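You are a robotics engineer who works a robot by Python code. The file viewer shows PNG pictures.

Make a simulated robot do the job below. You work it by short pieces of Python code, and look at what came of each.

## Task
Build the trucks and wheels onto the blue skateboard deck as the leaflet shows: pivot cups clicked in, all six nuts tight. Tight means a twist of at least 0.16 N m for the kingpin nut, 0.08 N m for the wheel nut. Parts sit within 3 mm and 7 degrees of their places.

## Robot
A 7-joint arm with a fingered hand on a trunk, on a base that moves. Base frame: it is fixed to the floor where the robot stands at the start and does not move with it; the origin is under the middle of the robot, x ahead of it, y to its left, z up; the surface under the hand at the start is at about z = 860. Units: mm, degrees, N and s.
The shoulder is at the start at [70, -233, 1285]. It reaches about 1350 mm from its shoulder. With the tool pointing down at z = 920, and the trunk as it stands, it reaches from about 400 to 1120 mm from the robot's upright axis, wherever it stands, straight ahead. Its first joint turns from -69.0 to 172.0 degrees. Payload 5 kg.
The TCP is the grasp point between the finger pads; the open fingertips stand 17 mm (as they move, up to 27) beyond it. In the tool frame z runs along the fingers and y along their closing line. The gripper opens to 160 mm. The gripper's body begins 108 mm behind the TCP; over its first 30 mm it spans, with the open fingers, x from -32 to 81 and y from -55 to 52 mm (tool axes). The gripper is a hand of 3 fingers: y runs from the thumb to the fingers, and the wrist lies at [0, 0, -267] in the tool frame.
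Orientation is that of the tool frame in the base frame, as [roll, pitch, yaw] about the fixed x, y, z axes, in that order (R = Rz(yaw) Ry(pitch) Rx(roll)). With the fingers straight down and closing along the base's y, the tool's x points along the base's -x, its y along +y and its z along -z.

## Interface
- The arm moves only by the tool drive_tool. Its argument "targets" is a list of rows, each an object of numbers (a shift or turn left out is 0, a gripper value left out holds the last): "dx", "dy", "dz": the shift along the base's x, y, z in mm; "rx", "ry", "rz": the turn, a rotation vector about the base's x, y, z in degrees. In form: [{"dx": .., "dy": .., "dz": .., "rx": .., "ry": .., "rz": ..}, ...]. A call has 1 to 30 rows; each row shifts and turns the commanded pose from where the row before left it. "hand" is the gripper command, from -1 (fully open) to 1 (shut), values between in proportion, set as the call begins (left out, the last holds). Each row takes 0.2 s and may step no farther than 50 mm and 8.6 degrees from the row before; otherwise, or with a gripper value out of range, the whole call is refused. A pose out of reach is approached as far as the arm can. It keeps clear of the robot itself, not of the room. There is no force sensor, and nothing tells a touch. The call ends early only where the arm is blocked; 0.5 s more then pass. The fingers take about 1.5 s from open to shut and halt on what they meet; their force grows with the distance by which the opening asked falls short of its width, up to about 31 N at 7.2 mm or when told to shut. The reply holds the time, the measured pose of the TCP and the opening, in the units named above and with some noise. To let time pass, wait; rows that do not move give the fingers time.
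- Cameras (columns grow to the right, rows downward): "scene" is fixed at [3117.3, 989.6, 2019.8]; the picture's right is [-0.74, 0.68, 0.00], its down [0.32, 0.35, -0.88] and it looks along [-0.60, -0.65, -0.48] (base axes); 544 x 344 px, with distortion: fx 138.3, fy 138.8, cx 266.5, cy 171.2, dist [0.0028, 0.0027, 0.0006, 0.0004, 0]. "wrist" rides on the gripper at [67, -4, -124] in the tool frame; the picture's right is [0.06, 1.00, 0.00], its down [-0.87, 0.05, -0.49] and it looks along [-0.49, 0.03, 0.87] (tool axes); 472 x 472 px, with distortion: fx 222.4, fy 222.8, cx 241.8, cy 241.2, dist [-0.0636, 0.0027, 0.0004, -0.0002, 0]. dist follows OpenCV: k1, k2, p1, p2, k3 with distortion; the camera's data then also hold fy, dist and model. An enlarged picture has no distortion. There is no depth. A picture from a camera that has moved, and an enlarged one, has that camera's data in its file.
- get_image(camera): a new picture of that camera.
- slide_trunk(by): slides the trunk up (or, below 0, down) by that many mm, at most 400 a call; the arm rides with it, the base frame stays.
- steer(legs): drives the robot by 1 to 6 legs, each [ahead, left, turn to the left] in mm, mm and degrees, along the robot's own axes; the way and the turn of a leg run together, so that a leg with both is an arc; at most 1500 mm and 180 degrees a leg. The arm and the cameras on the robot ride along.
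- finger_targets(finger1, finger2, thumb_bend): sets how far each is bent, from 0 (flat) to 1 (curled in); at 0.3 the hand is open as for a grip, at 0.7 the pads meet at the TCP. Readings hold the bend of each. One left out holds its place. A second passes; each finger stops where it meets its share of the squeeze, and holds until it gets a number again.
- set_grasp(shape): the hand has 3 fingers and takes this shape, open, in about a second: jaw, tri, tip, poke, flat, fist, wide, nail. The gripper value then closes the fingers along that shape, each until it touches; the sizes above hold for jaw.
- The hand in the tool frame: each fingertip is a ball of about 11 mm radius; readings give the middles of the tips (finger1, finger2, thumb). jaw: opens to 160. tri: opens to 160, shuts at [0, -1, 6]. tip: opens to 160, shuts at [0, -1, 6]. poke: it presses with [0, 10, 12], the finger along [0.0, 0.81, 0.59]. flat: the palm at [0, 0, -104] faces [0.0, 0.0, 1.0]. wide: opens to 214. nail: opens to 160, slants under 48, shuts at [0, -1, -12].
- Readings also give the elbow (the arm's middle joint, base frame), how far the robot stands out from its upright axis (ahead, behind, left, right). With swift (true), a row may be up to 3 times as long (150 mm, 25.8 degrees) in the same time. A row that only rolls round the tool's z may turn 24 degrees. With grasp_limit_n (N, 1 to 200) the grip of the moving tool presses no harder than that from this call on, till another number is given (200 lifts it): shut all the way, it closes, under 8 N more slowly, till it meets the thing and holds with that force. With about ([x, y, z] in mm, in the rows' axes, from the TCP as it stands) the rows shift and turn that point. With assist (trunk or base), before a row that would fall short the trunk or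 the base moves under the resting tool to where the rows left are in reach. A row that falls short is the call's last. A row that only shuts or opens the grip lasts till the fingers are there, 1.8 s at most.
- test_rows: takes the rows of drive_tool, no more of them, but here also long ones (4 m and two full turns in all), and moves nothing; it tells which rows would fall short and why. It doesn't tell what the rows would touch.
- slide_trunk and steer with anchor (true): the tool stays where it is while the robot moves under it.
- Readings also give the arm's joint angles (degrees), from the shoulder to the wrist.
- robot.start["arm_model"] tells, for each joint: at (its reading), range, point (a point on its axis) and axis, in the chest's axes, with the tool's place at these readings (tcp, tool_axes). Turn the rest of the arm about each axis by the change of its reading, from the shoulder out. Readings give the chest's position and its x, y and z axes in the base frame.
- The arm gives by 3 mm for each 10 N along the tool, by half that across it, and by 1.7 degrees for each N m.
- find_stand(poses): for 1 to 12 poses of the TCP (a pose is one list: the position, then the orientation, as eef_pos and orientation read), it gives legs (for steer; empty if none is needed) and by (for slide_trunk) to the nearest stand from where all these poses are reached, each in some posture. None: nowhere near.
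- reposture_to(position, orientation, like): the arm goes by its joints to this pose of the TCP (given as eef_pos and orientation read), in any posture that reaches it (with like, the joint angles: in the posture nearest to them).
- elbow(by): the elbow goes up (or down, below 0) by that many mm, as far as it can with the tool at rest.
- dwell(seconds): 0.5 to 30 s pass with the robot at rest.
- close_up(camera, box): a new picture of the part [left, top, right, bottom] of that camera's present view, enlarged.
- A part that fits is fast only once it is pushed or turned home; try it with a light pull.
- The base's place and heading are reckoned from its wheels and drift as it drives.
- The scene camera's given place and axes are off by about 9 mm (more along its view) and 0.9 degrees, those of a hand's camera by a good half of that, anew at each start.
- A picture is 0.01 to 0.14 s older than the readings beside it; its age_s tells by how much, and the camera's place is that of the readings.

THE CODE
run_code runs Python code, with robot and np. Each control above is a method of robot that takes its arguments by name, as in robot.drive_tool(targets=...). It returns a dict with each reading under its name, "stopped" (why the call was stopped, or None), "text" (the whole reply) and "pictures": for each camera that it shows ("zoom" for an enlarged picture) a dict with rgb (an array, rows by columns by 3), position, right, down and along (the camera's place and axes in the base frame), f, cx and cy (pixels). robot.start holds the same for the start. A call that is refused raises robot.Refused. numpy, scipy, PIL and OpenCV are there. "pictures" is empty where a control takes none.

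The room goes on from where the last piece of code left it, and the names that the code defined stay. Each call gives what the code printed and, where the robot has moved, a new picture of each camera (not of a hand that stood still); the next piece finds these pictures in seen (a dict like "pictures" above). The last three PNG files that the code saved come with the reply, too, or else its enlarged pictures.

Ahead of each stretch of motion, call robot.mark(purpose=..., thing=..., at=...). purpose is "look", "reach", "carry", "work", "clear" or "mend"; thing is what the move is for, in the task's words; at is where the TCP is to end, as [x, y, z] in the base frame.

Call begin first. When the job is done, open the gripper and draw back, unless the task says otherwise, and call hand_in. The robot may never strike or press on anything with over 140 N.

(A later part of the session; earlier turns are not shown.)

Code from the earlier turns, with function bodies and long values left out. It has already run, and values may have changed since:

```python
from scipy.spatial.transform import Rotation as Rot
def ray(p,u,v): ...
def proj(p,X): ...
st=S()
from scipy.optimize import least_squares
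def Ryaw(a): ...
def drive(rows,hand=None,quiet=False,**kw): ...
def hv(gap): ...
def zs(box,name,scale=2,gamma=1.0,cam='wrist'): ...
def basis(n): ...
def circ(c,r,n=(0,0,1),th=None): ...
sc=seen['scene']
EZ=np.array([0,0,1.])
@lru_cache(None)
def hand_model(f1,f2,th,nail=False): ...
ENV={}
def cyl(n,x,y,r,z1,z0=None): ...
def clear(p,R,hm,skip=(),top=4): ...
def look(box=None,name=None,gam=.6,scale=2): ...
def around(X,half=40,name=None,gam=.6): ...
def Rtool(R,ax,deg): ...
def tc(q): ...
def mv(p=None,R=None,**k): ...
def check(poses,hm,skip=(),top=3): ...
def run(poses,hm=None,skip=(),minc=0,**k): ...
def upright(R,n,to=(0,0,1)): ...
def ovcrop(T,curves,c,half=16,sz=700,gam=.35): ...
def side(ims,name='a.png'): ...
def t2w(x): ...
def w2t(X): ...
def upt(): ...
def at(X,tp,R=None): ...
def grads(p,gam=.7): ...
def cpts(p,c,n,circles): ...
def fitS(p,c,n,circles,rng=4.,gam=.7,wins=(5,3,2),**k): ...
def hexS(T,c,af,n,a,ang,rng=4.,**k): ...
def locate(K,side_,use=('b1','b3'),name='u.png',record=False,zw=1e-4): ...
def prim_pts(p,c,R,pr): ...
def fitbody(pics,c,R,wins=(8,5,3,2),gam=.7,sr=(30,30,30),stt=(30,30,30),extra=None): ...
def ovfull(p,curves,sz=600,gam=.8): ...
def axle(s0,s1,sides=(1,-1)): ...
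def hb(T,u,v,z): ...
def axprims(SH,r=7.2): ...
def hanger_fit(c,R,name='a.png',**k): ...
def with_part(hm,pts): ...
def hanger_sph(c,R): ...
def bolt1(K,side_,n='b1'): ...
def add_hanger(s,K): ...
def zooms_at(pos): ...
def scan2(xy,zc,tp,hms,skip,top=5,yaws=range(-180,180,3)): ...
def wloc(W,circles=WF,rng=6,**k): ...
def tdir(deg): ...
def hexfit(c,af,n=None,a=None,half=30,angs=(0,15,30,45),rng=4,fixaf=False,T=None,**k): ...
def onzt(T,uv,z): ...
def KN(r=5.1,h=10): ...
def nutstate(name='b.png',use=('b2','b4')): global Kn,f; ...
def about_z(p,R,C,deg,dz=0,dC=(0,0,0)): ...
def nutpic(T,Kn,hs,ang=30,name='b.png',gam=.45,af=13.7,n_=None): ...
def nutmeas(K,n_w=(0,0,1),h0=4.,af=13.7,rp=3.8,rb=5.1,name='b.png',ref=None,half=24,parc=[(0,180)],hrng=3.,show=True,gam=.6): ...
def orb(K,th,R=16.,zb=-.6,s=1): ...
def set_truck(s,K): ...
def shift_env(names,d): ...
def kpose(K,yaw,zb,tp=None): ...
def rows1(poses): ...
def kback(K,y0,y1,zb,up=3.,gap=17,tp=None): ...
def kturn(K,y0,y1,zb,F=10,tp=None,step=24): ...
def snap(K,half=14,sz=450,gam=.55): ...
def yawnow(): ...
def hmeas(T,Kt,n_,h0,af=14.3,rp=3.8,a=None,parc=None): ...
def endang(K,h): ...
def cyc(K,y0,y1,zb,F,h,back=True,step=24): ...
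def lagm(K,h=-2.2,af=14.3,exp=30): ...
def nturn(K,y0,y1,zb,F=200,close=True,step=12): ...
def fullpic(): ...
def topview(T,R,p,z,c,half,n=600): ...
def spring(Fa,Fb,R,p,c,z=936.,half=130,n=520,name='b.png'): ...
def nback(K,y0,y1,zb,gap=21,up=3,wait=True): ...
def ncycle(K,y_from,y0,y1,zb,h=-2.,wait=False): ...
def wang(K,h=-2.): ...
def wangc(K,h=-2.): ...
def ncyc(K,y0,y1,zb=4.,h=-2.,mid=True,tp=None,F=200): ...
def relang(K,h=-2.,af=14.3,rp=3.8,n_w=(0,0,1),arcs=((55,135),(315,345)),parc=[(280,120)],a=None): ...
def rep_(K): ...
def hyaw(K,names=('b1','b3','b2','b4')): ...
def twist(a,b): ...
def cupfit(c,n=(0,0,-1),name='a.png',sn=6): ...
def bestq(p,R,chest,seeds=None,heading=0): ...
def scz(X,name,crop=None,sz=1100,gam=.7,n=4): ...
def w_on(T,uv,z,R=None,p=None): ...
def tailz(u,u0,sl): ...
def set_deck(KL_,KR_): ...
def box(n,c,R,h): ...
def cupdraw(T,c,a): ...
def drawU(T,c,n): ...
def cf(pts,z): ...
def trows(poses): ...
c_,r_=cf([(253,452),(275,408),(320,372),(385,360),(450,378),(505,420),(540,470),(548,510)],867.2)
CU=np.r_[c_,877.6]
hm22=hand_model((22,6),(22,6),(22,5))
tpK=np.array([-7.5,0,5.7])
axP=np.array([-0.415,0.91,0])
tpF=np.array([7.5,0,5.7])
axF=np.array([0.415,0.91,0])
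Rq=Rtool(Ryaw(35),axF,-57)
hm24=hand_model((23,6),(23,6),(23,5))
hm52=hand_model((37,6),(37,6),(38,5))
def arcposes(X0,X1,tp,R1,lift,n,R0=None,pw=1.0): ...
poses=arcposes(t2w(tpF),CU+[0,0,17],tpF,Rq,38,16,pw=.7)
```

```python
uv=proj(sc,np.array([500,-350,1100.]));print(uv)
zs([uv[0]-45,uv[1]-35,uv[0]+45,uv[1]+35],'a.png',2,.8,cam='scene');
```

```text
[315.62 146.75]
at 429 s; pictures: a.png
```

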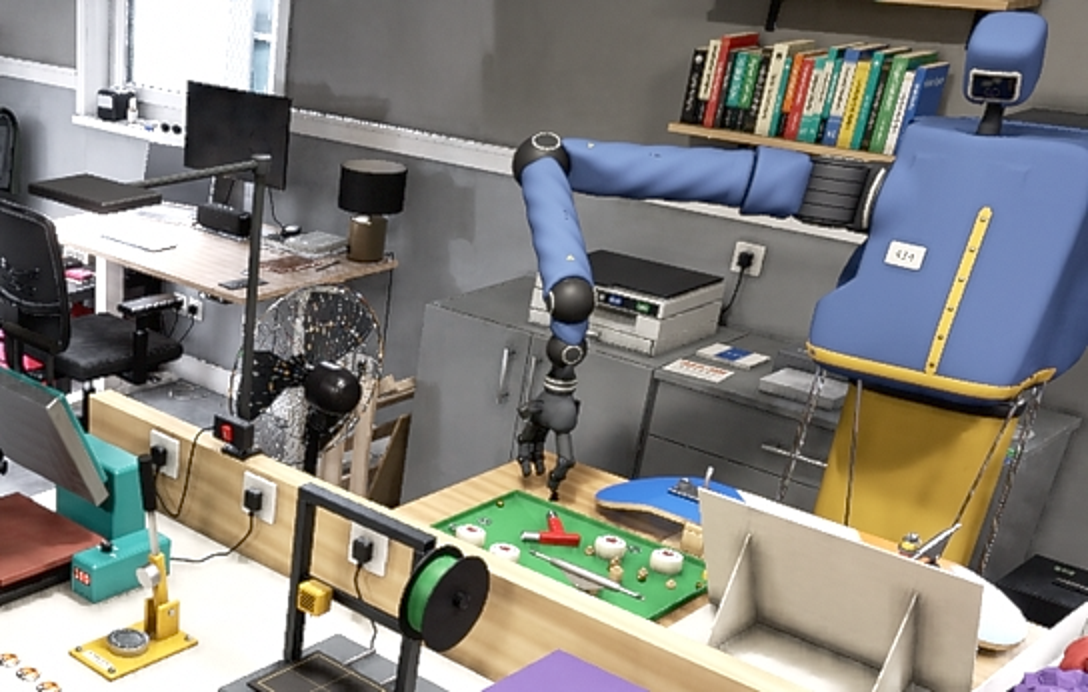

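```python
px=np.array([uv[0]-45+330/1088*90,uv[1]-35+390/692*70]);o,dd=ray(sc,*px)
for z in (1000,900,800,700): print(z,o+dd*(z-o[2])/dd[2])
px=np.array([uv[0]-45+315/1088*90,uv[1]-35+287/692*70]);o,dd=ray(sc,*px)
for z in (1100,1000,900): print('top',z,o+dd*(z-o[2])/dd[2])
q=look();T=tc(q);print([w_on(T,p,0) for p in ((425,5),(445,2))])
```

```text
1000 [ 753.36 -596.26 1000.  ]
900 [ 521.55 -751.76  900.  ]
800 [ 289.75 -907.27  800.  ]
700 [   57.94 -1062.78   700.  ]
top 1100 [ 431.   -879.19 1100.  ]
top 1000 [  138.95 -1082.36  1000.  ]
top 900 [ -153.11 -1285.53   900.  ]
[array([  775.01, -1006.44,     0.  ]), array([  759.49, -1084.73,     0.  ])]
at 429 s; pictures: none, as the robot has not moved
```

```python
robot.mark(purpose='mend',thing='pivot cup',at=at(CU,tpF,Rq).tolist())
r=run(poses,hm24,minc=8,hand=hv(22))
print(r['fingertips'],r['elbow'])
q=around(CU+[0,0,-5],40,'a.png',.45);T=tc(q)
```

```text
clear [(13.7, 'wallN', 'th1', 15), (16.9, 'wallR', 'th1', 15), (17.1, 'bench', 'th2', 15)] 16
t 432.1 cmd [ 657.53 -173.29  904.33] meas-cmd [ 0.94 -0.75  1.78] rot [0.5 0.5 0.3] gap 22.7 q [70, 82, -108, 106, -10, 24, -10] 
[[15.4, 21.7, 6.6], [-15.1, 20.9, 6.2], [-0.6, -23.4, 5.3]] [169.8, -533.0, 1371.6]
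at 432 s; pictures: scene, wrist, a.png
```

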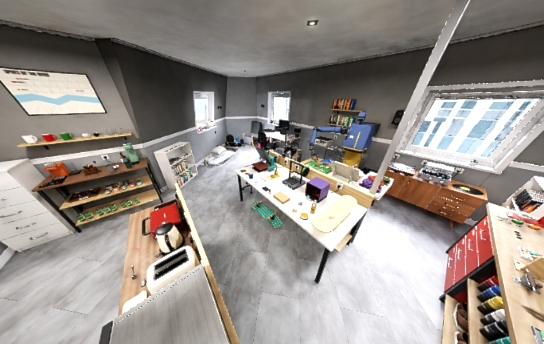

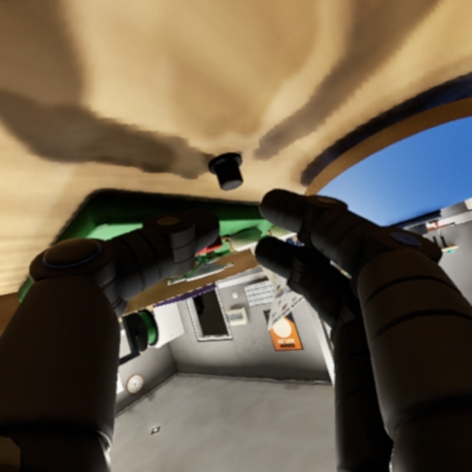

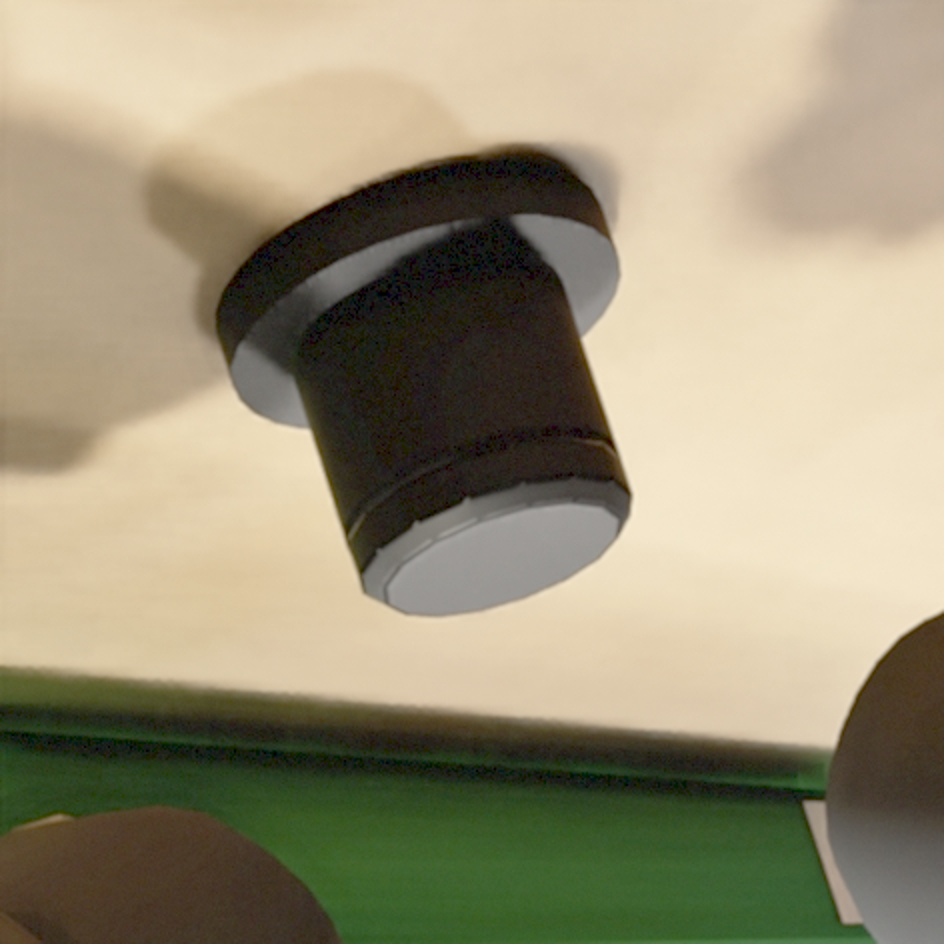

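```python
up=upt()
def fitpts(T,sets,c0,n0,free=False,hfree=()):
    """sets: (r,h,pixel list in the 2x picture); minimises the picture distance of the points to the circles"""
    a,b,n0=basis(n0);th=np.linspace(0,2*np.pi,720)
    def f(v):
        n=n0+(v[3]*a+v[4]*b if free else 0);n=n/np.linalg.norm(n);out=[]
        for k,(r_,h,pts) in enumerate(sets):
            hh=h+(v[5+list(hfree).index(k)] if k in hfree else 0)
            uv=proj(T,circ(c0+v[:3]+hh*n,r_,n,th))*2
            for p in pts:
                D=np.linalg.norm(uv-p,axis=1);i=D.argmin();t=uv[(i+1)%719]-uv[i-1];t/=np.linalg.norm(t);e=np.array(p)-uv[i];out.append(e[0]*t[1]-e[1]*t[0])
        return np.r_[out,v[3:5]*1e-2]
    s=least_squares(f,np.zeros(5+len(hfree)),diff_step=None,x_scale=[1,1,1,.05,.05]+[1]*len(hfree));n=n0+(s.x[3]*a+s.x[4]*b if free else 0)
    return c0+s.x[:3],n/np.linalg.norm(n),s.x[5:],float(np.sqrt(np.mean(s.fun**2)))
sets=[(10.35,0,[(216,318),(232,280),(275,238),(340,200),(420,167),(490,154),(550,156),(590,188)]),
(10.35,3.3,[(231,372),(245,405),(290,426),(245,335),(290,292),(360,250),(430,224),(530,214),(600,230),(620,265),(608,305),(585,330)]),
(6.1,16.7,[(388,590),(410,614),(450,614),(520,600),(590,565),(620,525),(595,504),(545,506),(440,538),(398,570)]),
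(7.25,15.6,[(362,585),(378,552),(418,523),(467,500),(570,479),(612,478),(632,496)])]
c,n,hh,res=fitpts(T,sets,w2t([655.4,-170.8,864.5]),up,hfree=(1,2,3));print(t2w(c),hh,res,st.mR.apply(c)+st.m)
c,n,hh,res=fitpts(T,sets,w2t([655.4,-170.8,864.5]),up,free=True,hfree=(1,2,3));print(t2w(c),st.R.apply(n),hh,res)
print(t2w(T['position']),t2w(np.array(r['fingertips'])))
```

```text
[ 652.53 -172.71  861.29] [-0.43 -0.92 -0.68] 2.6592190065047205 [ 653.09 -173.11  863.12]
[ 652.82 -172.61  861.22] [-0.02  0.    1.  ] [-0.43 -0.9  -0.62] 2.0194067023206825
[ 574.   -271.6   921.76] [[ 636.43 -157.61  896.53]
 [ 655.37 -151.82  919.75]
 [ 675.81 -184.69  893.76]]
at 432 s; pictures: none, as the robot has not moved
```

```python
lineF=np.array([14.9,16.1,6.1])-np.array([0.0,-15.8,4.6]);midF=np.array([7.5,0.15,5.4])
print(st.R.apply(lineF))
L=st.R.apply(lineF);Lh=L*[1,1,0];Rq2=upright(st.R,lineF/np.linalg.norm(lineF),Lh/np.linalg.norm(Lh));print(np.degrees((Rq2*st.R.inv()).magnitude()))
CB=np.array([653.0,-172.1,861.1])
Pg=at(CB+[0,0,13.0],midF,Rq2)
hm17=hand_model((19.5,6),(19.5,6),(19.5,5))
poses=[(st.p+(Pg-st.p)*.3*np.array([3,3,1]),Rq2),(Pg+[0,0,7],Rq2),(Pg+[0,0,2],Rq2)]
print(check(poses,hm17,top=4))
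robot.mark(purpose='mend',thing='pivot cup',at=Pg.tolist())
r=run(poses,hand=hv(18))
print(r['fingertips'])
q=around(CB+[0,0,8],40,'a.png',.45);T=tc(q)
```

```text
[-29.79  18.79  -1.09]
1.7654956467312655
[(-1.9, 'bench', 'th2', 2), (13.4, 'wallN', 'th1', 1), (14.0, 'wallR', 'th1', 2), (15.1, 'floor', 'th1', 2)]
t 433.2 cmd [ 655.59 -174.62  884.61] meas-cmd [ 1.21 -0.06 -1.14] rot [ 0.15  0.04 -0.14] gap 18.6 q [74, 81, -114, 105, -7, 25, -8] 
[[14.7, 19.1, 6.0], [-14.6, 19.3, 6.0], [-0.5, -19.9, 3.3]]
at 433 s; pictures: scene, wrist, a.png
```

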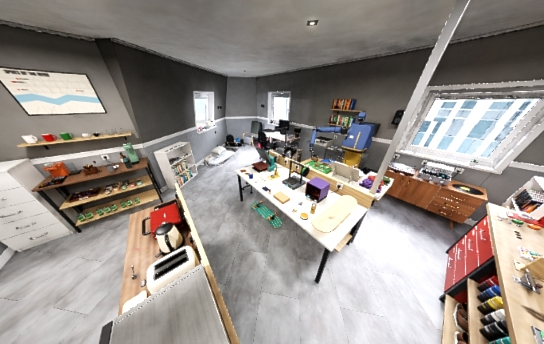

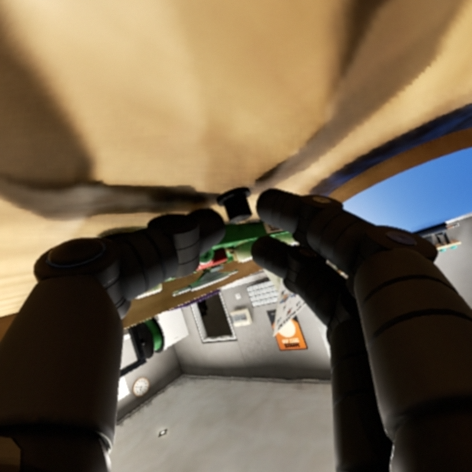

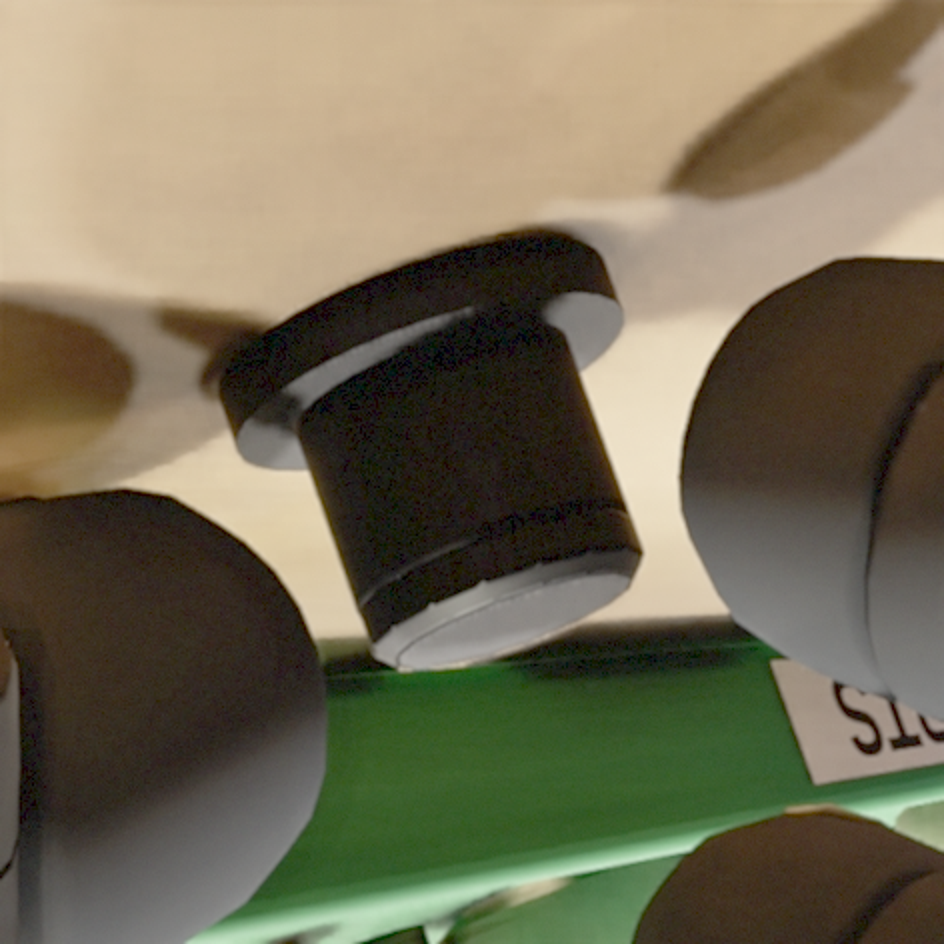

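```python
up=upt()
sets=[(10.35,0,[(220,385),(240,352),(290,318),(350,287),(430,255),(500,237),(560,235),(595,250)]),
(10.35,2.9,[(236,445),(255,464),(290,469),(290,390),(360,352),(450,315),(570,293),(610,297),(622,320),(610,348),(585,370)]),
(6.1,15.8,[(397,660),(415,669),(460,666),(520,646),(600,605),(630,578),(600,573),(540,587),(440,631)]),
(7.25,14.9,[(372,648),(390,626),(430,604),(482,581),(545,561),(597,550),(640,553)])]
c,n,hh,res=fitpts(T,sets,w2t(CB),up,hfree=(1,2,3));CB=t2w(c);print(CB,hh,res,st.mR.apply(c)+st.m)
Lh=st.R.apply(lineF)*[1,1,0];Lh/=np.linalg.norm(Lh);Dh=np.cross(Lh,EZ);print(Lh,Dh)
print((t2w(np.array(r['fingertips']))-CB)@np.c_[Lh,Dh,EZ],(t2w(midF)-CB)@np.c_[Lh,Dh,EZ])
```

```text
[ 652.77 -172.15  861.67] [ 0.11  0.09 -0.  ] 2.2605436939233274 [ 653.97 -172.14  860.54]
[-0.85  0.53 -0.  ] [ 0.53  0.85 -0.  ]
[[ 20.06   0.76  15.82]
 [  7.85  15.68  37.89]
 [-21.79  -1.5   14.03]] [-0.17  0.16 14.43]
at 433 s; pictures: none, as the robot has not moved
```

```python
r=mv(st.p+[0,0,-1.4],n=3,hand=hv(6),grasp_limit_n=2.5)
print(r['fingertips'],r['bend'])
tp_=np.array(r['fingertips']);print((t2w(tp_)-CB)@np.c_[Lh,Dh,EZ])
q=around(CB+[0,0,8],40,'a.png',.45);T=tc(q)
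R2=Rot.from_rotvec(Lh*77,degrees=True)*st.R;print(R2.as_matrix())
R2b=Rot.from_rotvec(-Lh*77,degrees=True)*st.R;print(R2b.as_matrix())
```

```text
t 434.3 cmd [ 655.59 -174.62  883.21] meas-cmd [ 0.38 -1.07  0.07] rot [ 0.22  0.31 -0.16] gap 10.6 q [74, 81, -114, 105, -7, 25, -8] 
[[14.6, 15.0, 6.1], [-14.7, 13.3, 4.5], [0.1, -16.1, 3.8]] [0.68, 0.69, 0.67]
[[ 16.31   0.08  12.9 ]
 [  2.31  13.29  35.12]
 [-18.07  -0.63  13.34]]
[[-0.81 -0.55 -0.22]
 [-0.49  0.83 -0.27]
 [ 0.33 -0.11 -0.94]]
[[-0.03 -0.94  0.35]
 [ 0.75  0.21  0.63]
 [-0.66  0.28  0.69]]
at 434 s; pictures: scene, wrist, a.png
```

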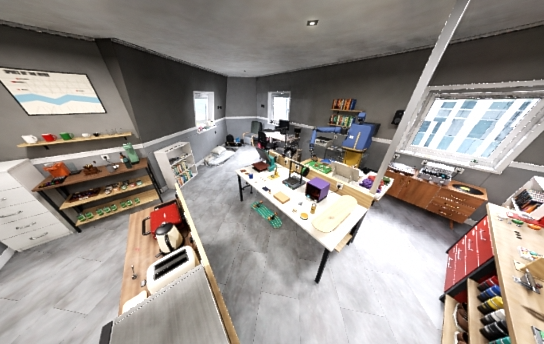

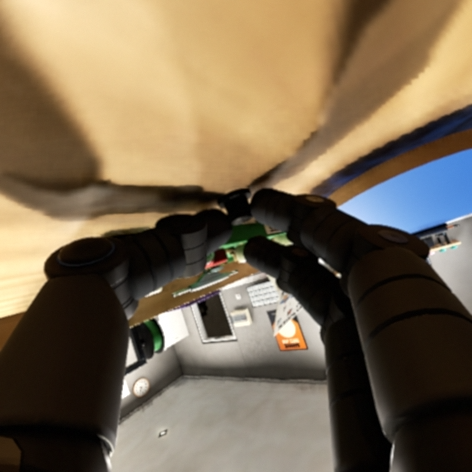

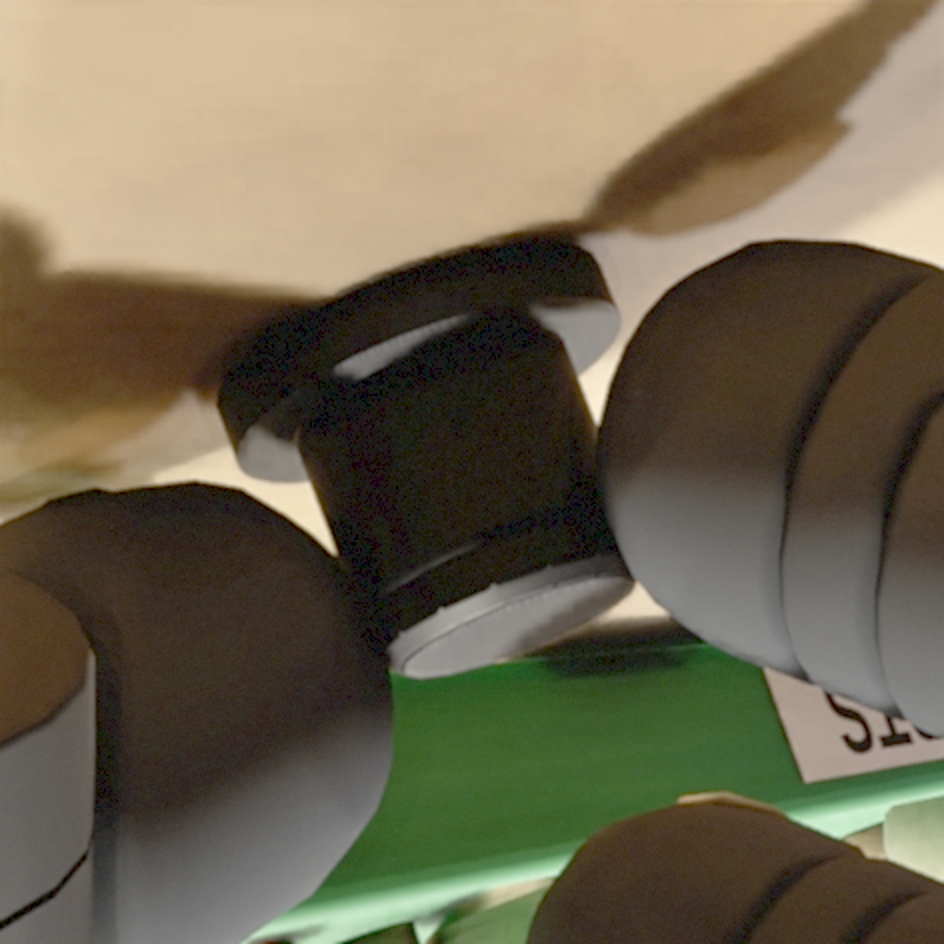

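```python
mid=(tp_[0]+tp_[2])/2
cupB_t=w2t(CB);cupN_t=upt()
Xd=np.array([622,-200,887.0])
poses=arcposes(t2w(mid),Xd,mid,R2,7,10,pw=.6)
hmP=hand_model((15,6),(13.5,5),(16,4))
print(check(poses[1:],hmP,skip=('bench',),top=4),clear(*poses[-1],hmP))
Rn=Rq2
print(clear(at([622-8,-200-13,876],mid,Rn),Rn,hm24,skip=('bench',)))
assert check(poses,hmP,skip=('bench',))[0][0]>5
robot.mark(purpose='mend',thing='pivot cup',at=poses[-1][0].tolist())
r=run(poses)
print(r['fingertips'])
q=around(t2w(mid),40,'a.png',.45);T=tc(q)
scz(Xd,'c.png',crop=100)
```

```text
[(17.1, 'wallN', 'th1', 0), (17.6, 'wallR', 'th1', 0), (19.8, 'tailR6', 'f21', 8), (20.1, 'floor', 'th1', 0)] [(1.6, 'bench', 'f22'), (19.8, 'tailR6', 'f21'), (20.7, 'tailR5', 'f20'), (28.5, 'tailR4', 'f20')]
[(51.9, 'wallN', 'th1'), (52.4, 'floor', 'th1'), (52.5, 'wallR', 'th1'), (67.5, 'tailR6', 'f22')]
t 436.8 cmd [ 628.72 -194.63  889.19] meas-cmd [-0.4  -0.59 -0.77] rot [ 0.36  0.07 -0.44] gap 10.7 q [92, 50, -117, 104, -85, -3, 22] 
[[14.6, 15.0, 6.1], [-14.7, 13.3, 4.5], [0.6, -15.5, 4.5]]
at 437 s; pictures: scene, wrist, a.png, c.png
```

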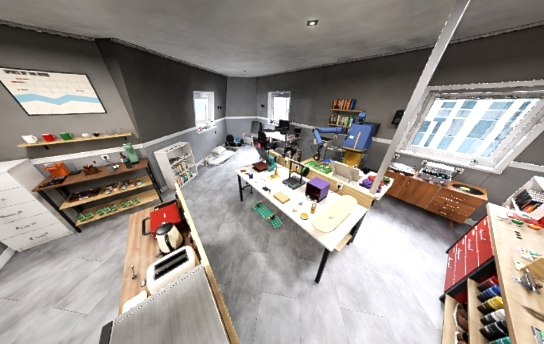

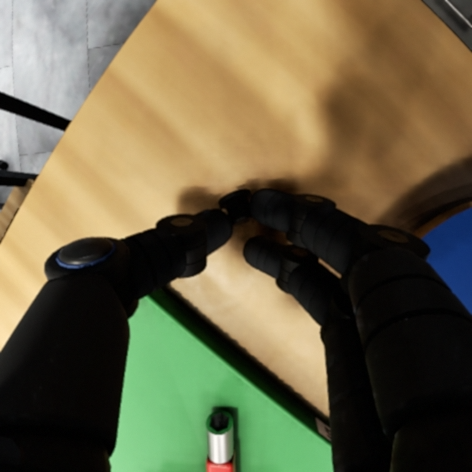

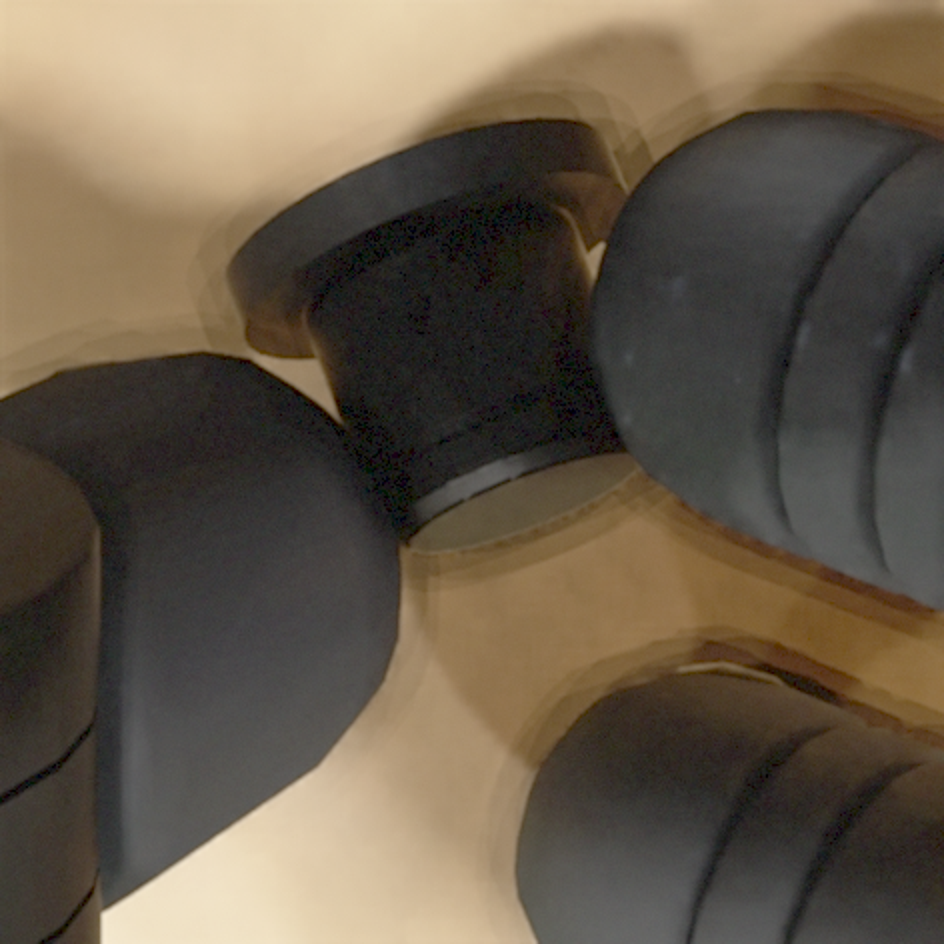

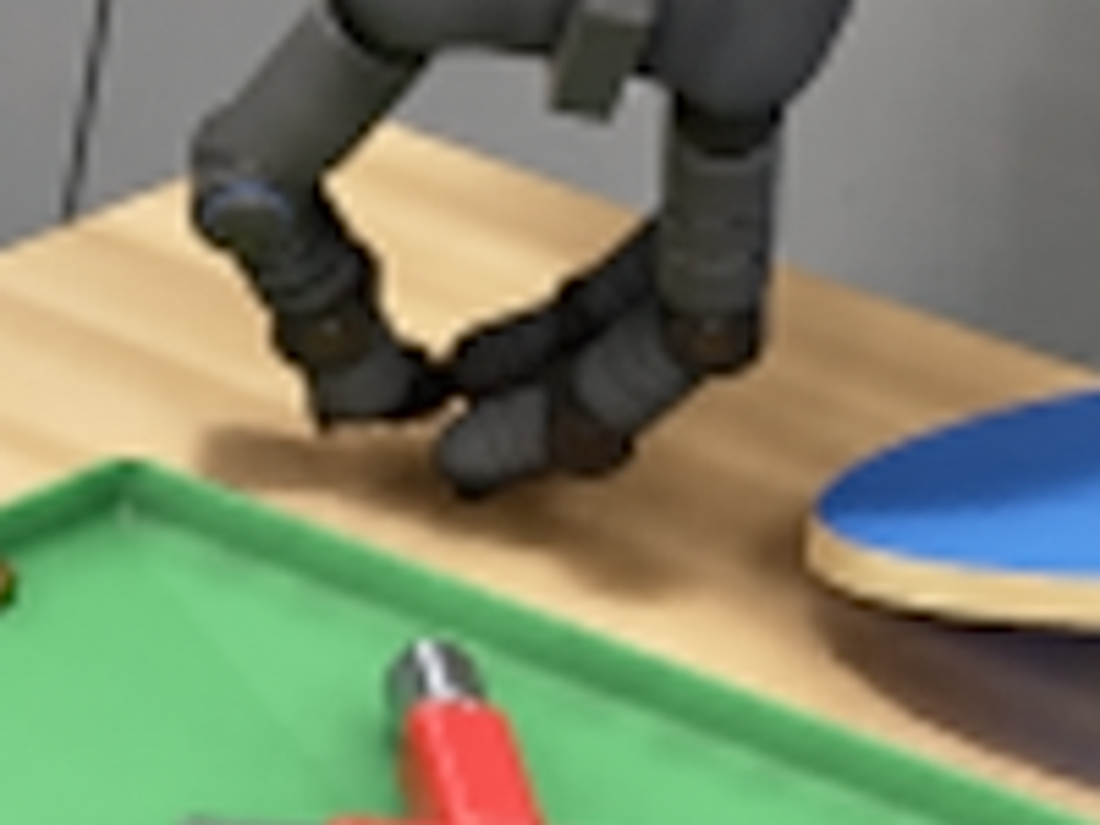

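```python
r=mv(st.p+[0,0,-2],n=1)
r=drive([{}],hand=hv(32),grasp_limit_n=200,quiet=True);look();print(r['clock'],r['fingertips'],r['finger_gap'])
q=around(t2w(mid)-[0,0,10],45,'a.png',.45);T=tc(q)
scz(Xd,'c.png',crop=100)
```

```text
t 437.5 cmd [ 628.72 -194.63  887.19] meas-cmd [ 0.17 -0.13 -1.26] rot [ 0.08  0.25 -0.34] gap 10.7 q [93, 50, -118, 104, -84, -3, 22] 
439.2 [[15.1, 26.3, 5.9], [-14.0, 24.8, 5.9], [0.4, -28.2, 5.4]] 32.4
at 439 s; pictures: scene, wrist, a.png, c.png
```

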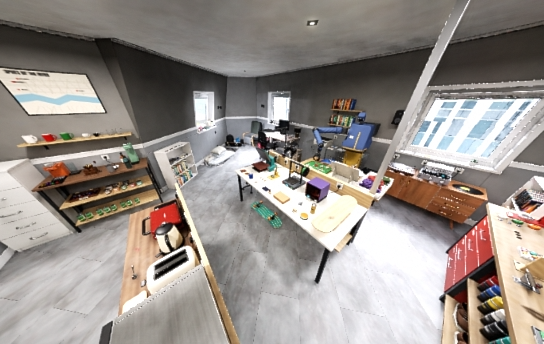

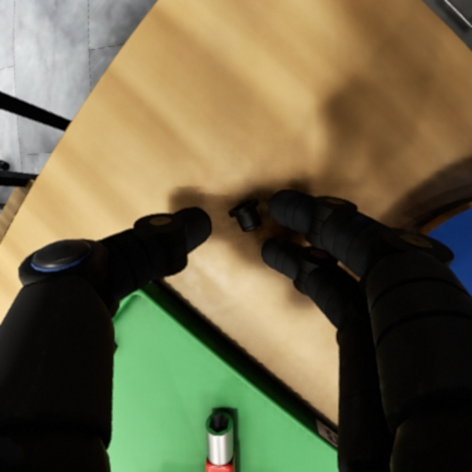

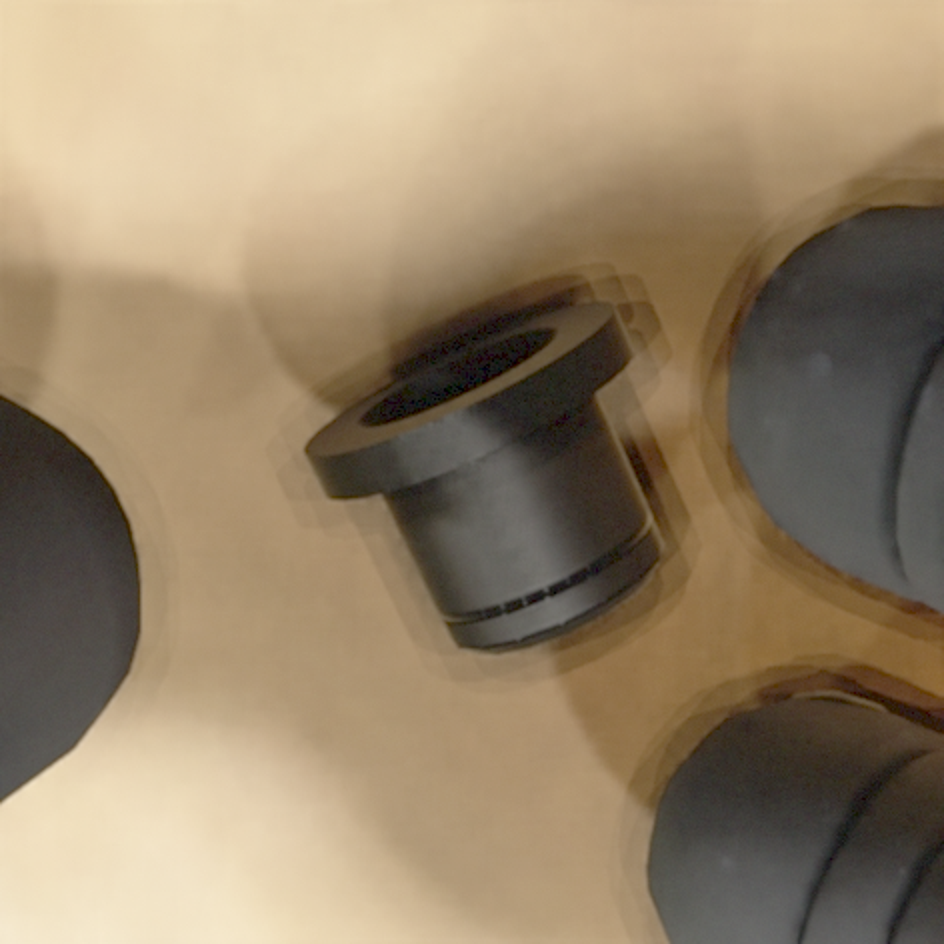

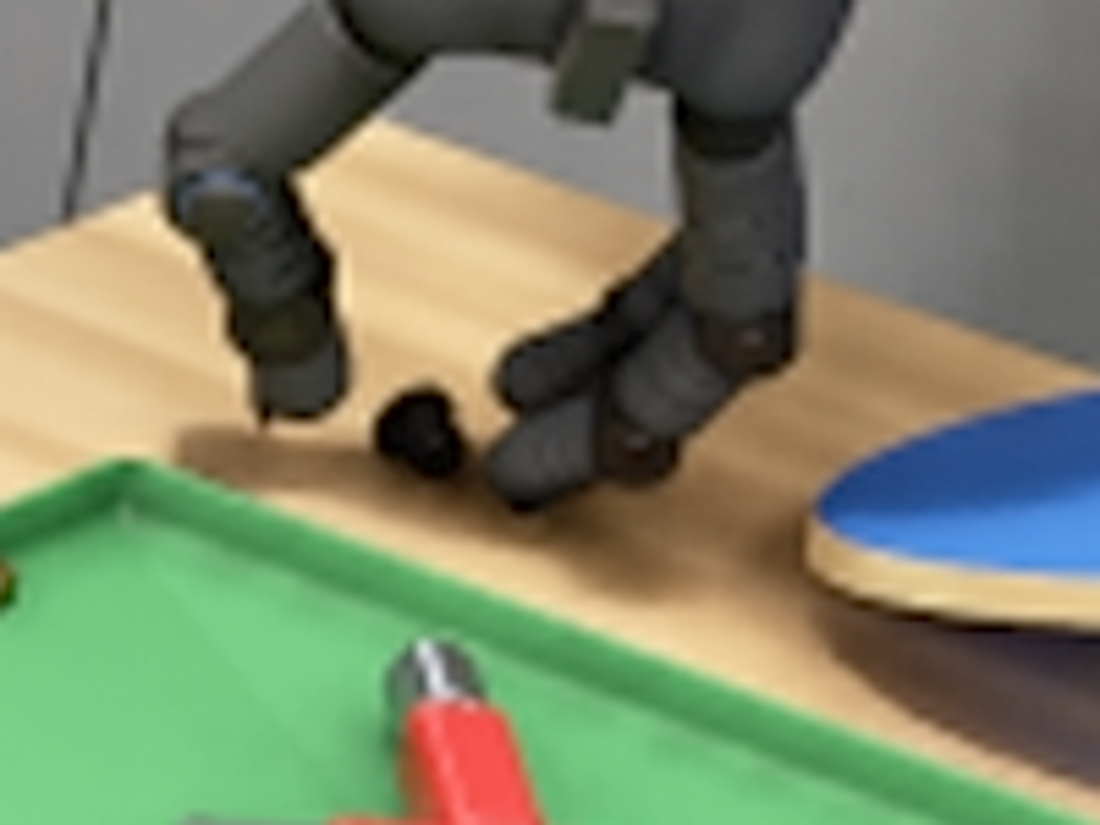

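```python
sets=[(10.35,0,[(306,450),(330,424),(400,381),(580,304),(612,307),(598,332),(545,368),(480,403),(410,432),(350,452),(320,455)]),
(10.35,2.9,[(330,497),(360,497),(632,352),(620,373),(598,390)]),
(6.7,0,[(362,421),(385,393),(440,360),(520,332),(555,333),(535,355),(470,391),(400,421)]),
(7.25,14.9,[(462,645),(495,648),(540,635),(600,608),(645,576),(660,555)])]
n0=st.R.inv().apply(Dh*.97-EZ*.22)
c,n,hh,res=fitpts(T,sets,w2t([612,-208,875]),n0,free=True,hfree=(1,3));CF=t2w(c);AX=st.R.apply(n);print(CF,AX,hh,res,st.mR.apply(c)+st.m,np.degrees(np.arctan2(AX[1],AX[0])),np.degrees(np.arctan2(Dh[1],Dh[0])))
im=(255*(T['rgb']/255.)**.45).astype(np.uint8)
side([ovcrop(T,[proj(T,circ(c+h*n,r_,n)) for r_,h in((10.35,0),(10.35,2.9),(6.7,0),(7.25,14.9))],c+7*n,20,800,.45)],'b.png')
```

```text
[ 615.86 -203.57  871.64] [ 0.47  0.86 -0.2 ] [0.07 0.33] 1.7727383034404345 [ 617.69 -204.58  872.23] 61.5296867021424 57.75236773337216
at 439 s; pictures: b.png
```

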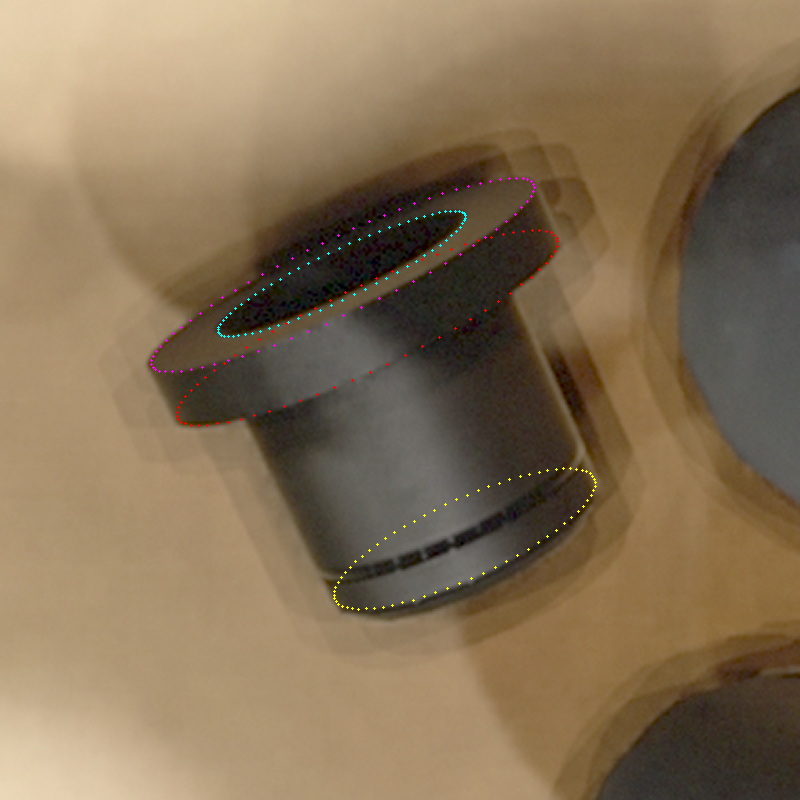

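```python
lineG=np.array([14.7,39.6,1.4]);midG=np.array([7.5,0,5.3])
def pinchR(Dd,th,line):
    """hand for a thumb+finger1 pinch: pinch line level and square to Dd, fingers tilted th towards Dd"""
    l=line/np.linalg.norm(line);z=np.array([0,0,1.]);z=z-l*(z@l);z/=np.linalg.norm(z)
    Lw=np.cross(EZ,Dd);Zw=Dd*np.sin(np.radians(th))-EZ*np.cos(np.radians(th))
    return Rot.from_matrix(np.c_[Lw,Zw,np.cross(Lw,Zw)]@np.c_[l,z,np.cross(l,z)].T)
D2=AX*[1,1,0];D2/=np.linalg.norm(D2);L2=np.cross(EZ,D2)
R3=pinchR(D2,57,lineG);print(R3.as_matrix(),np.degrees((R3*Rq2.inv()).magnitude()))
XG=CF+2.2*AX
hm32=hand_model((26,6),(25,6),(28,5.4))
poses=arcposes(t2w(midG),XG+[0,0,7.5],midG,R3,5,10,pw=.6)
print(check(poses,hm32,top=4))
cupS=np.array([CF+AX*h+r_*(np.cos(a)*L2+np.sin(a)*np.cross(AX,L2)) for r_,h in((10.35,0),(10.35,2.9),(7.25,8),(7.25,15)) for a in np.linspace(0,6.28,24)])
def cupclear(p,R,hm): 
    P=R.apply(hm[1][:,:3])+p;return round(float((np.linalg.norm(P[:,None]-cupS[None],axis=2)-hm[1][:,3:4]).min()),1)
print([cupclear(p,R,hm32) for p,R in poses])
assert min(cupclear(p,R,hm32) for p,R in poses)>2.5
robot.mark(purpose='mend',thing='pivot cup',at=at(XG,midG,R3).tolist())
r=run(poses,hm32,skip=('bench',),minc=5)
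print(r['fingertips'])
q=around(CF,40,'a.png',.45);T=tc(q)
```

```text
[[-0.55 -0.75  0.37]
 [-0.29  0.59  0.75]
 [-0.78  0.31 -0.54]] 7.219997165824726
[(-0.7, 'bench', 'th2', 9), (14.5, 'tailR6', 'f21', 0), (19.8, 'tailR5', 'f21', 0), (26.6, 'tailR4', 'f20', 0)]
[8.2, 8.8, 9.2, 9.4, 9.5, 9.3, 9.1, 8.7, 8.2, 7.3]
clear [(14.5, 'tailR6', 'f21', 0), (19.8, 'tailR5', 'f21', 0), (26.6, 'tailR4', 'f20', 0)] 10
t 441.8 cmd [ 619.08 -203.48  887.43] meas-cmd [ 0.57 -0.36  0.21] rot [-0.11  0.38 -0.05] gap 32.6 q [75, 84, -115, 104, -10, 30, -18] 
[[15.1, 26.3, 5.9], [-15.3, 27.3, 6.2], [0.4, -28.2, 5.4]]
at 442 s; pictures: scene, wrist, a.png
```

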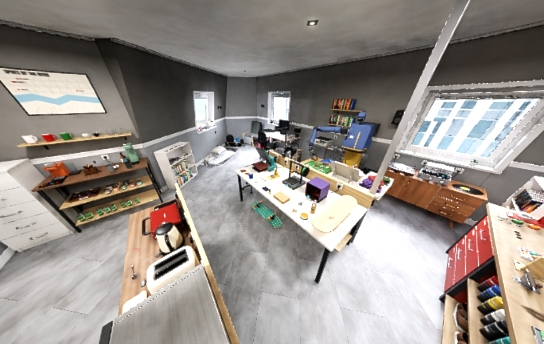

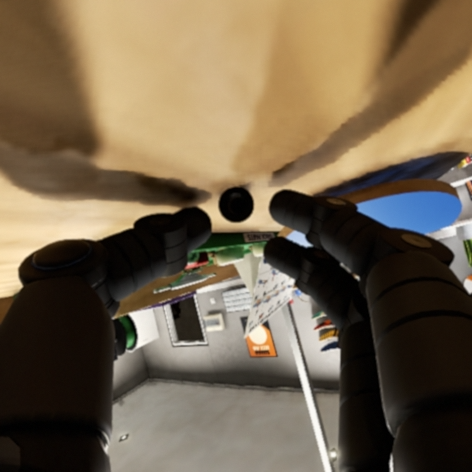

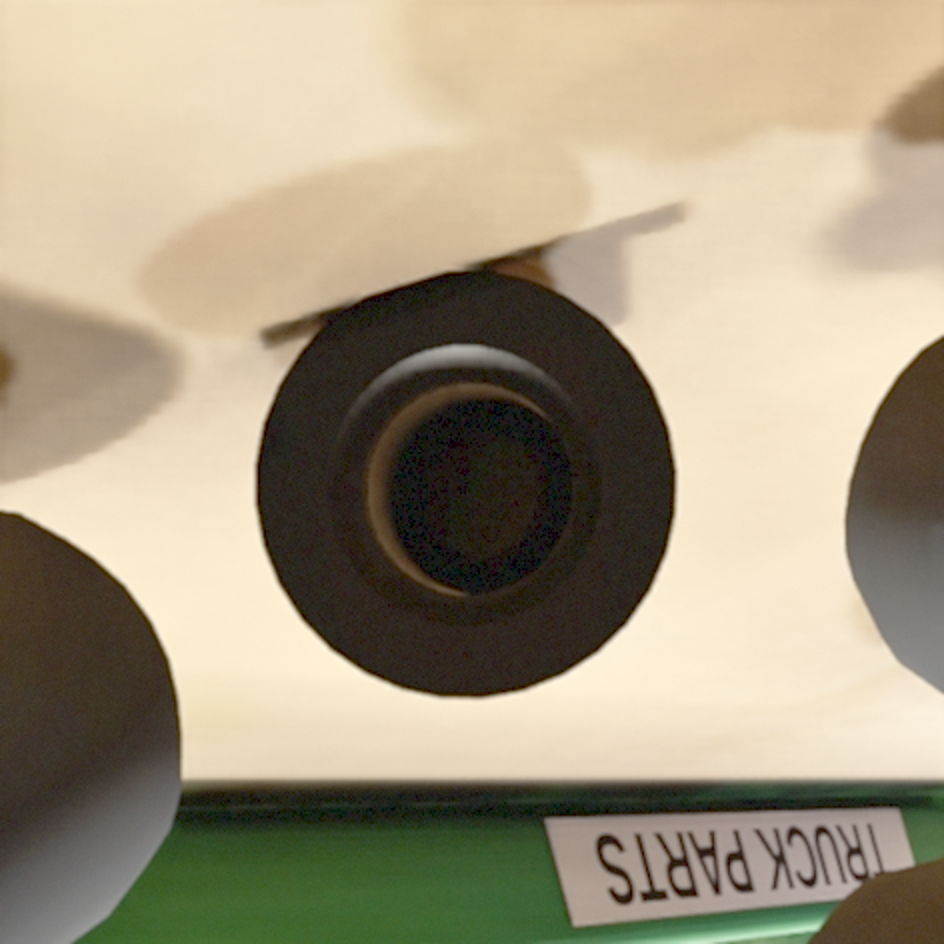

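```python
nT=st.R.inv().apply(AX)
f=fitS(T,w2t(CF),nT,[(10.35,0,[(310,215)],0)],free=False,rng=3,gam=.45);CF2=t2w(f['c']);print(CF2,f['res'],st.mR.apply(f['c'])+st.m,(CF2-CF)@np.c_[L2,D2,EZ])
side([ovcrop(T,f['curves'],f['c'],20,800,.45)],'b.png')
print((t2w(np.array(r['fingertips']))-CF2)@np.c_[L2,D2,EZ],(t2w(midG)-CF2)@np.c_[L2,D2,EZ])
print([np.round(st.log[-k][2]['eef_pos'],1) for k in (1,2,3)])
```

```text
[ 615.06 -205.19  871.73] 0.13861394674130573 [ 615.53 -205.58  871.98] [-0.07 -1.81  0.09]
[[ 27.38   4.81   8.83]
 [ 17.75  21.04  32.68]
 [-28.82   3.13   3.74]] [0.07 3.96 6.96]
[array([ 619.1, -203.6,  886.7]), array([ 631. , -194.7,  886.4]), array([ 629.1, -195. ,  885.3])]
at 442 s; pictures: b.png
```

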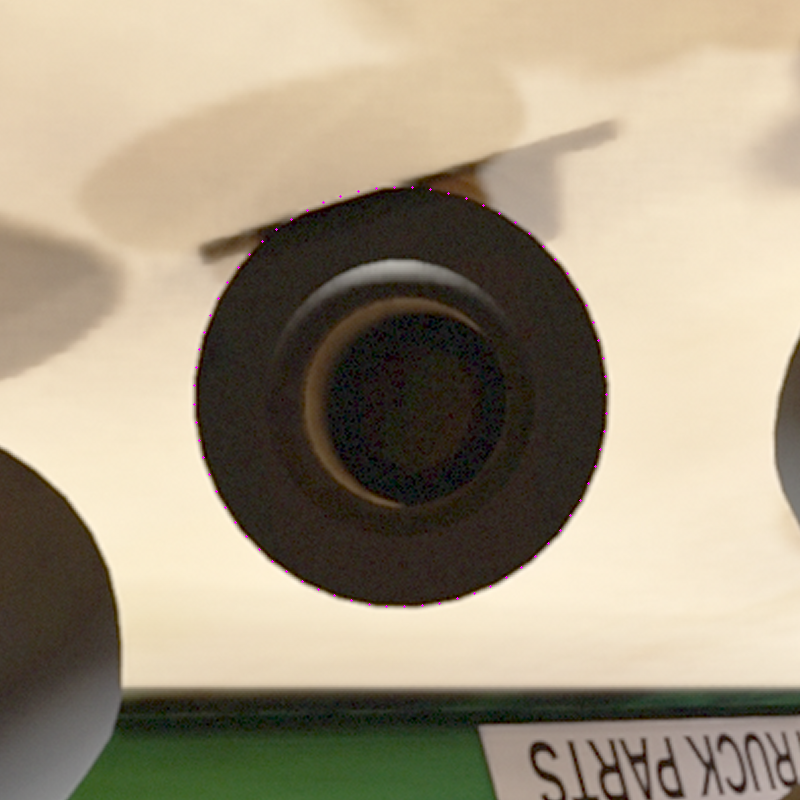

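```python
r=mv(st.p+[0,0,-4.2]+D2*.2,n=2,hand=hv(23))
print(r['fingertips'])
r=mv(st.p+[0,0,-1.5],n=3,hand=hv(13),grasp_limit_n=2.5)
tp_=np.array(r['fingertips']);print(tp_)
q=around(CF,40,'a.png',.45);T=tc(q)
f=fitS(T,w2t(CF),nT,[(10.5,0,[(20,120)],0),(6.8,0,[(220,320)],0)],free=False,rng=3,gam=.45);CF2=t2w(f['c']);print(CF2,f['res'])
print((t2w(tp_)-CF2)@np.c_[L2,D2,EZ])
```

```text
t 442.9 cmd [ 619.17 -203.31  883.23] meas-cmd [ 0.24 -0.45  0.7 ] rot [ 0.1   0.33 -0.03] gap 23.0 q [75, 84, -115, 104, -10, 30, -18] 
[[15.3, 19.9, 5.4], [-14.8, 18.9, 4.9], [-0.2, -19.6, 3.9]]
t 444.2 cmd [ 619.17 -203.31  881.73] meas-cmd [ 1.03 -0.2   0.23] rot [0.14 0.16 0.  ] gap 17.6 q [74, 84, -115, 104, -9, 30, -18] 
[[ 14.9  19.1   6.2]
 [-15.1  18.2   6.3]
 [  0.4 -18.    4.3]]
[ 614.29 -204.1   870.53] 0.13285535748381222
[[ 19.38   3.59   2.1 ]
 [  8.1   19.14  25.16]
 [-20.49   3.48   2.98]]
at 444 s; pictures: scene, wrist, a.png
```

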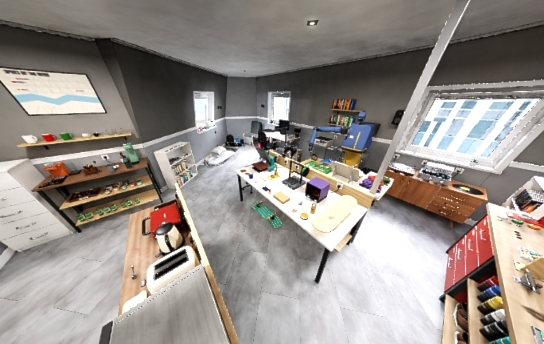

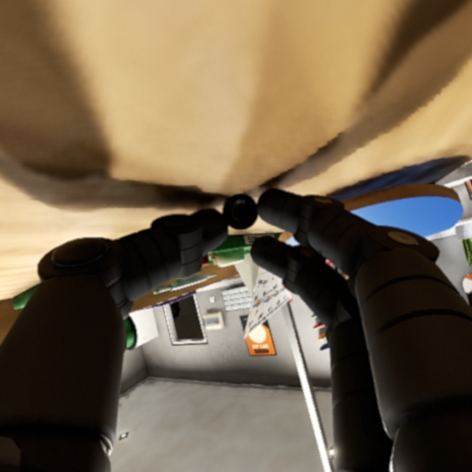

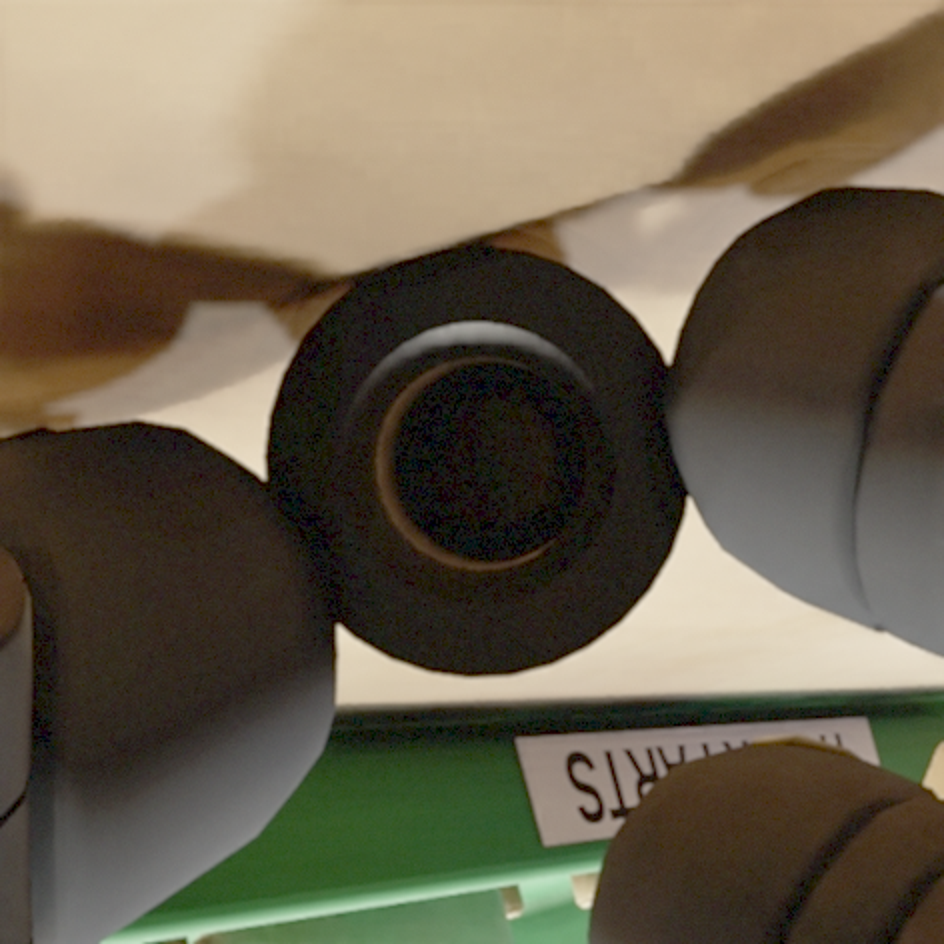

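```python
mid=(tp_[0]+tp_[2])/2;cF_t=f['c'].copy()
R4=Rot.from_rotvec(L2*62,degrees=True)*st.R;print(R4.as_matrix(),R4.apply(nT))
Xd=np.array([620,-212,879.0])
poses=arcposes(t2w(mid),Xd,mid,R4,8,8,pw=.5)
hmP=hand_model((19,6),(18,6),(18,4.3))
robot.mark(purpose='mend',thing='pivot cup',at=poses[-1][0].tolist())
r=run(poses,hmP,skip=('bench',),minc=5)
print(r['fingertips'])
q=around(t2w(mid),40,'a.png',.45);T=tc(q)
scz(Xd,'c.png',crop=100)
```

```text
[[-0.75 -0.66 -0.07]
 [-0.65  0.75 -0.06]
 [ 0.09  0.   -1.  ]] [ 0.13  0.25 -0.96]
clear [(36.7, 'wallN', 'th1', 7), (36.9, 'wallR', 'th1', 7), (37.2, 'tailR6', 'f21', 7)] 8
t 446.8 cmd [ 626.47 -207.09  883.51] meas-cmd [ 2.48  1.14 -0.63] rot [-0.08  0.1  -0.37] gap 15.8 q [94, 60, -118, 109, -72, -5, 7] 
[[14.9, 19.1, 6.2], [-14.8, 17.7, 6.3], [0.4, -18.0, 4.3]]
at 447 s; pictures: scene, wrist, a.png, c.png
```

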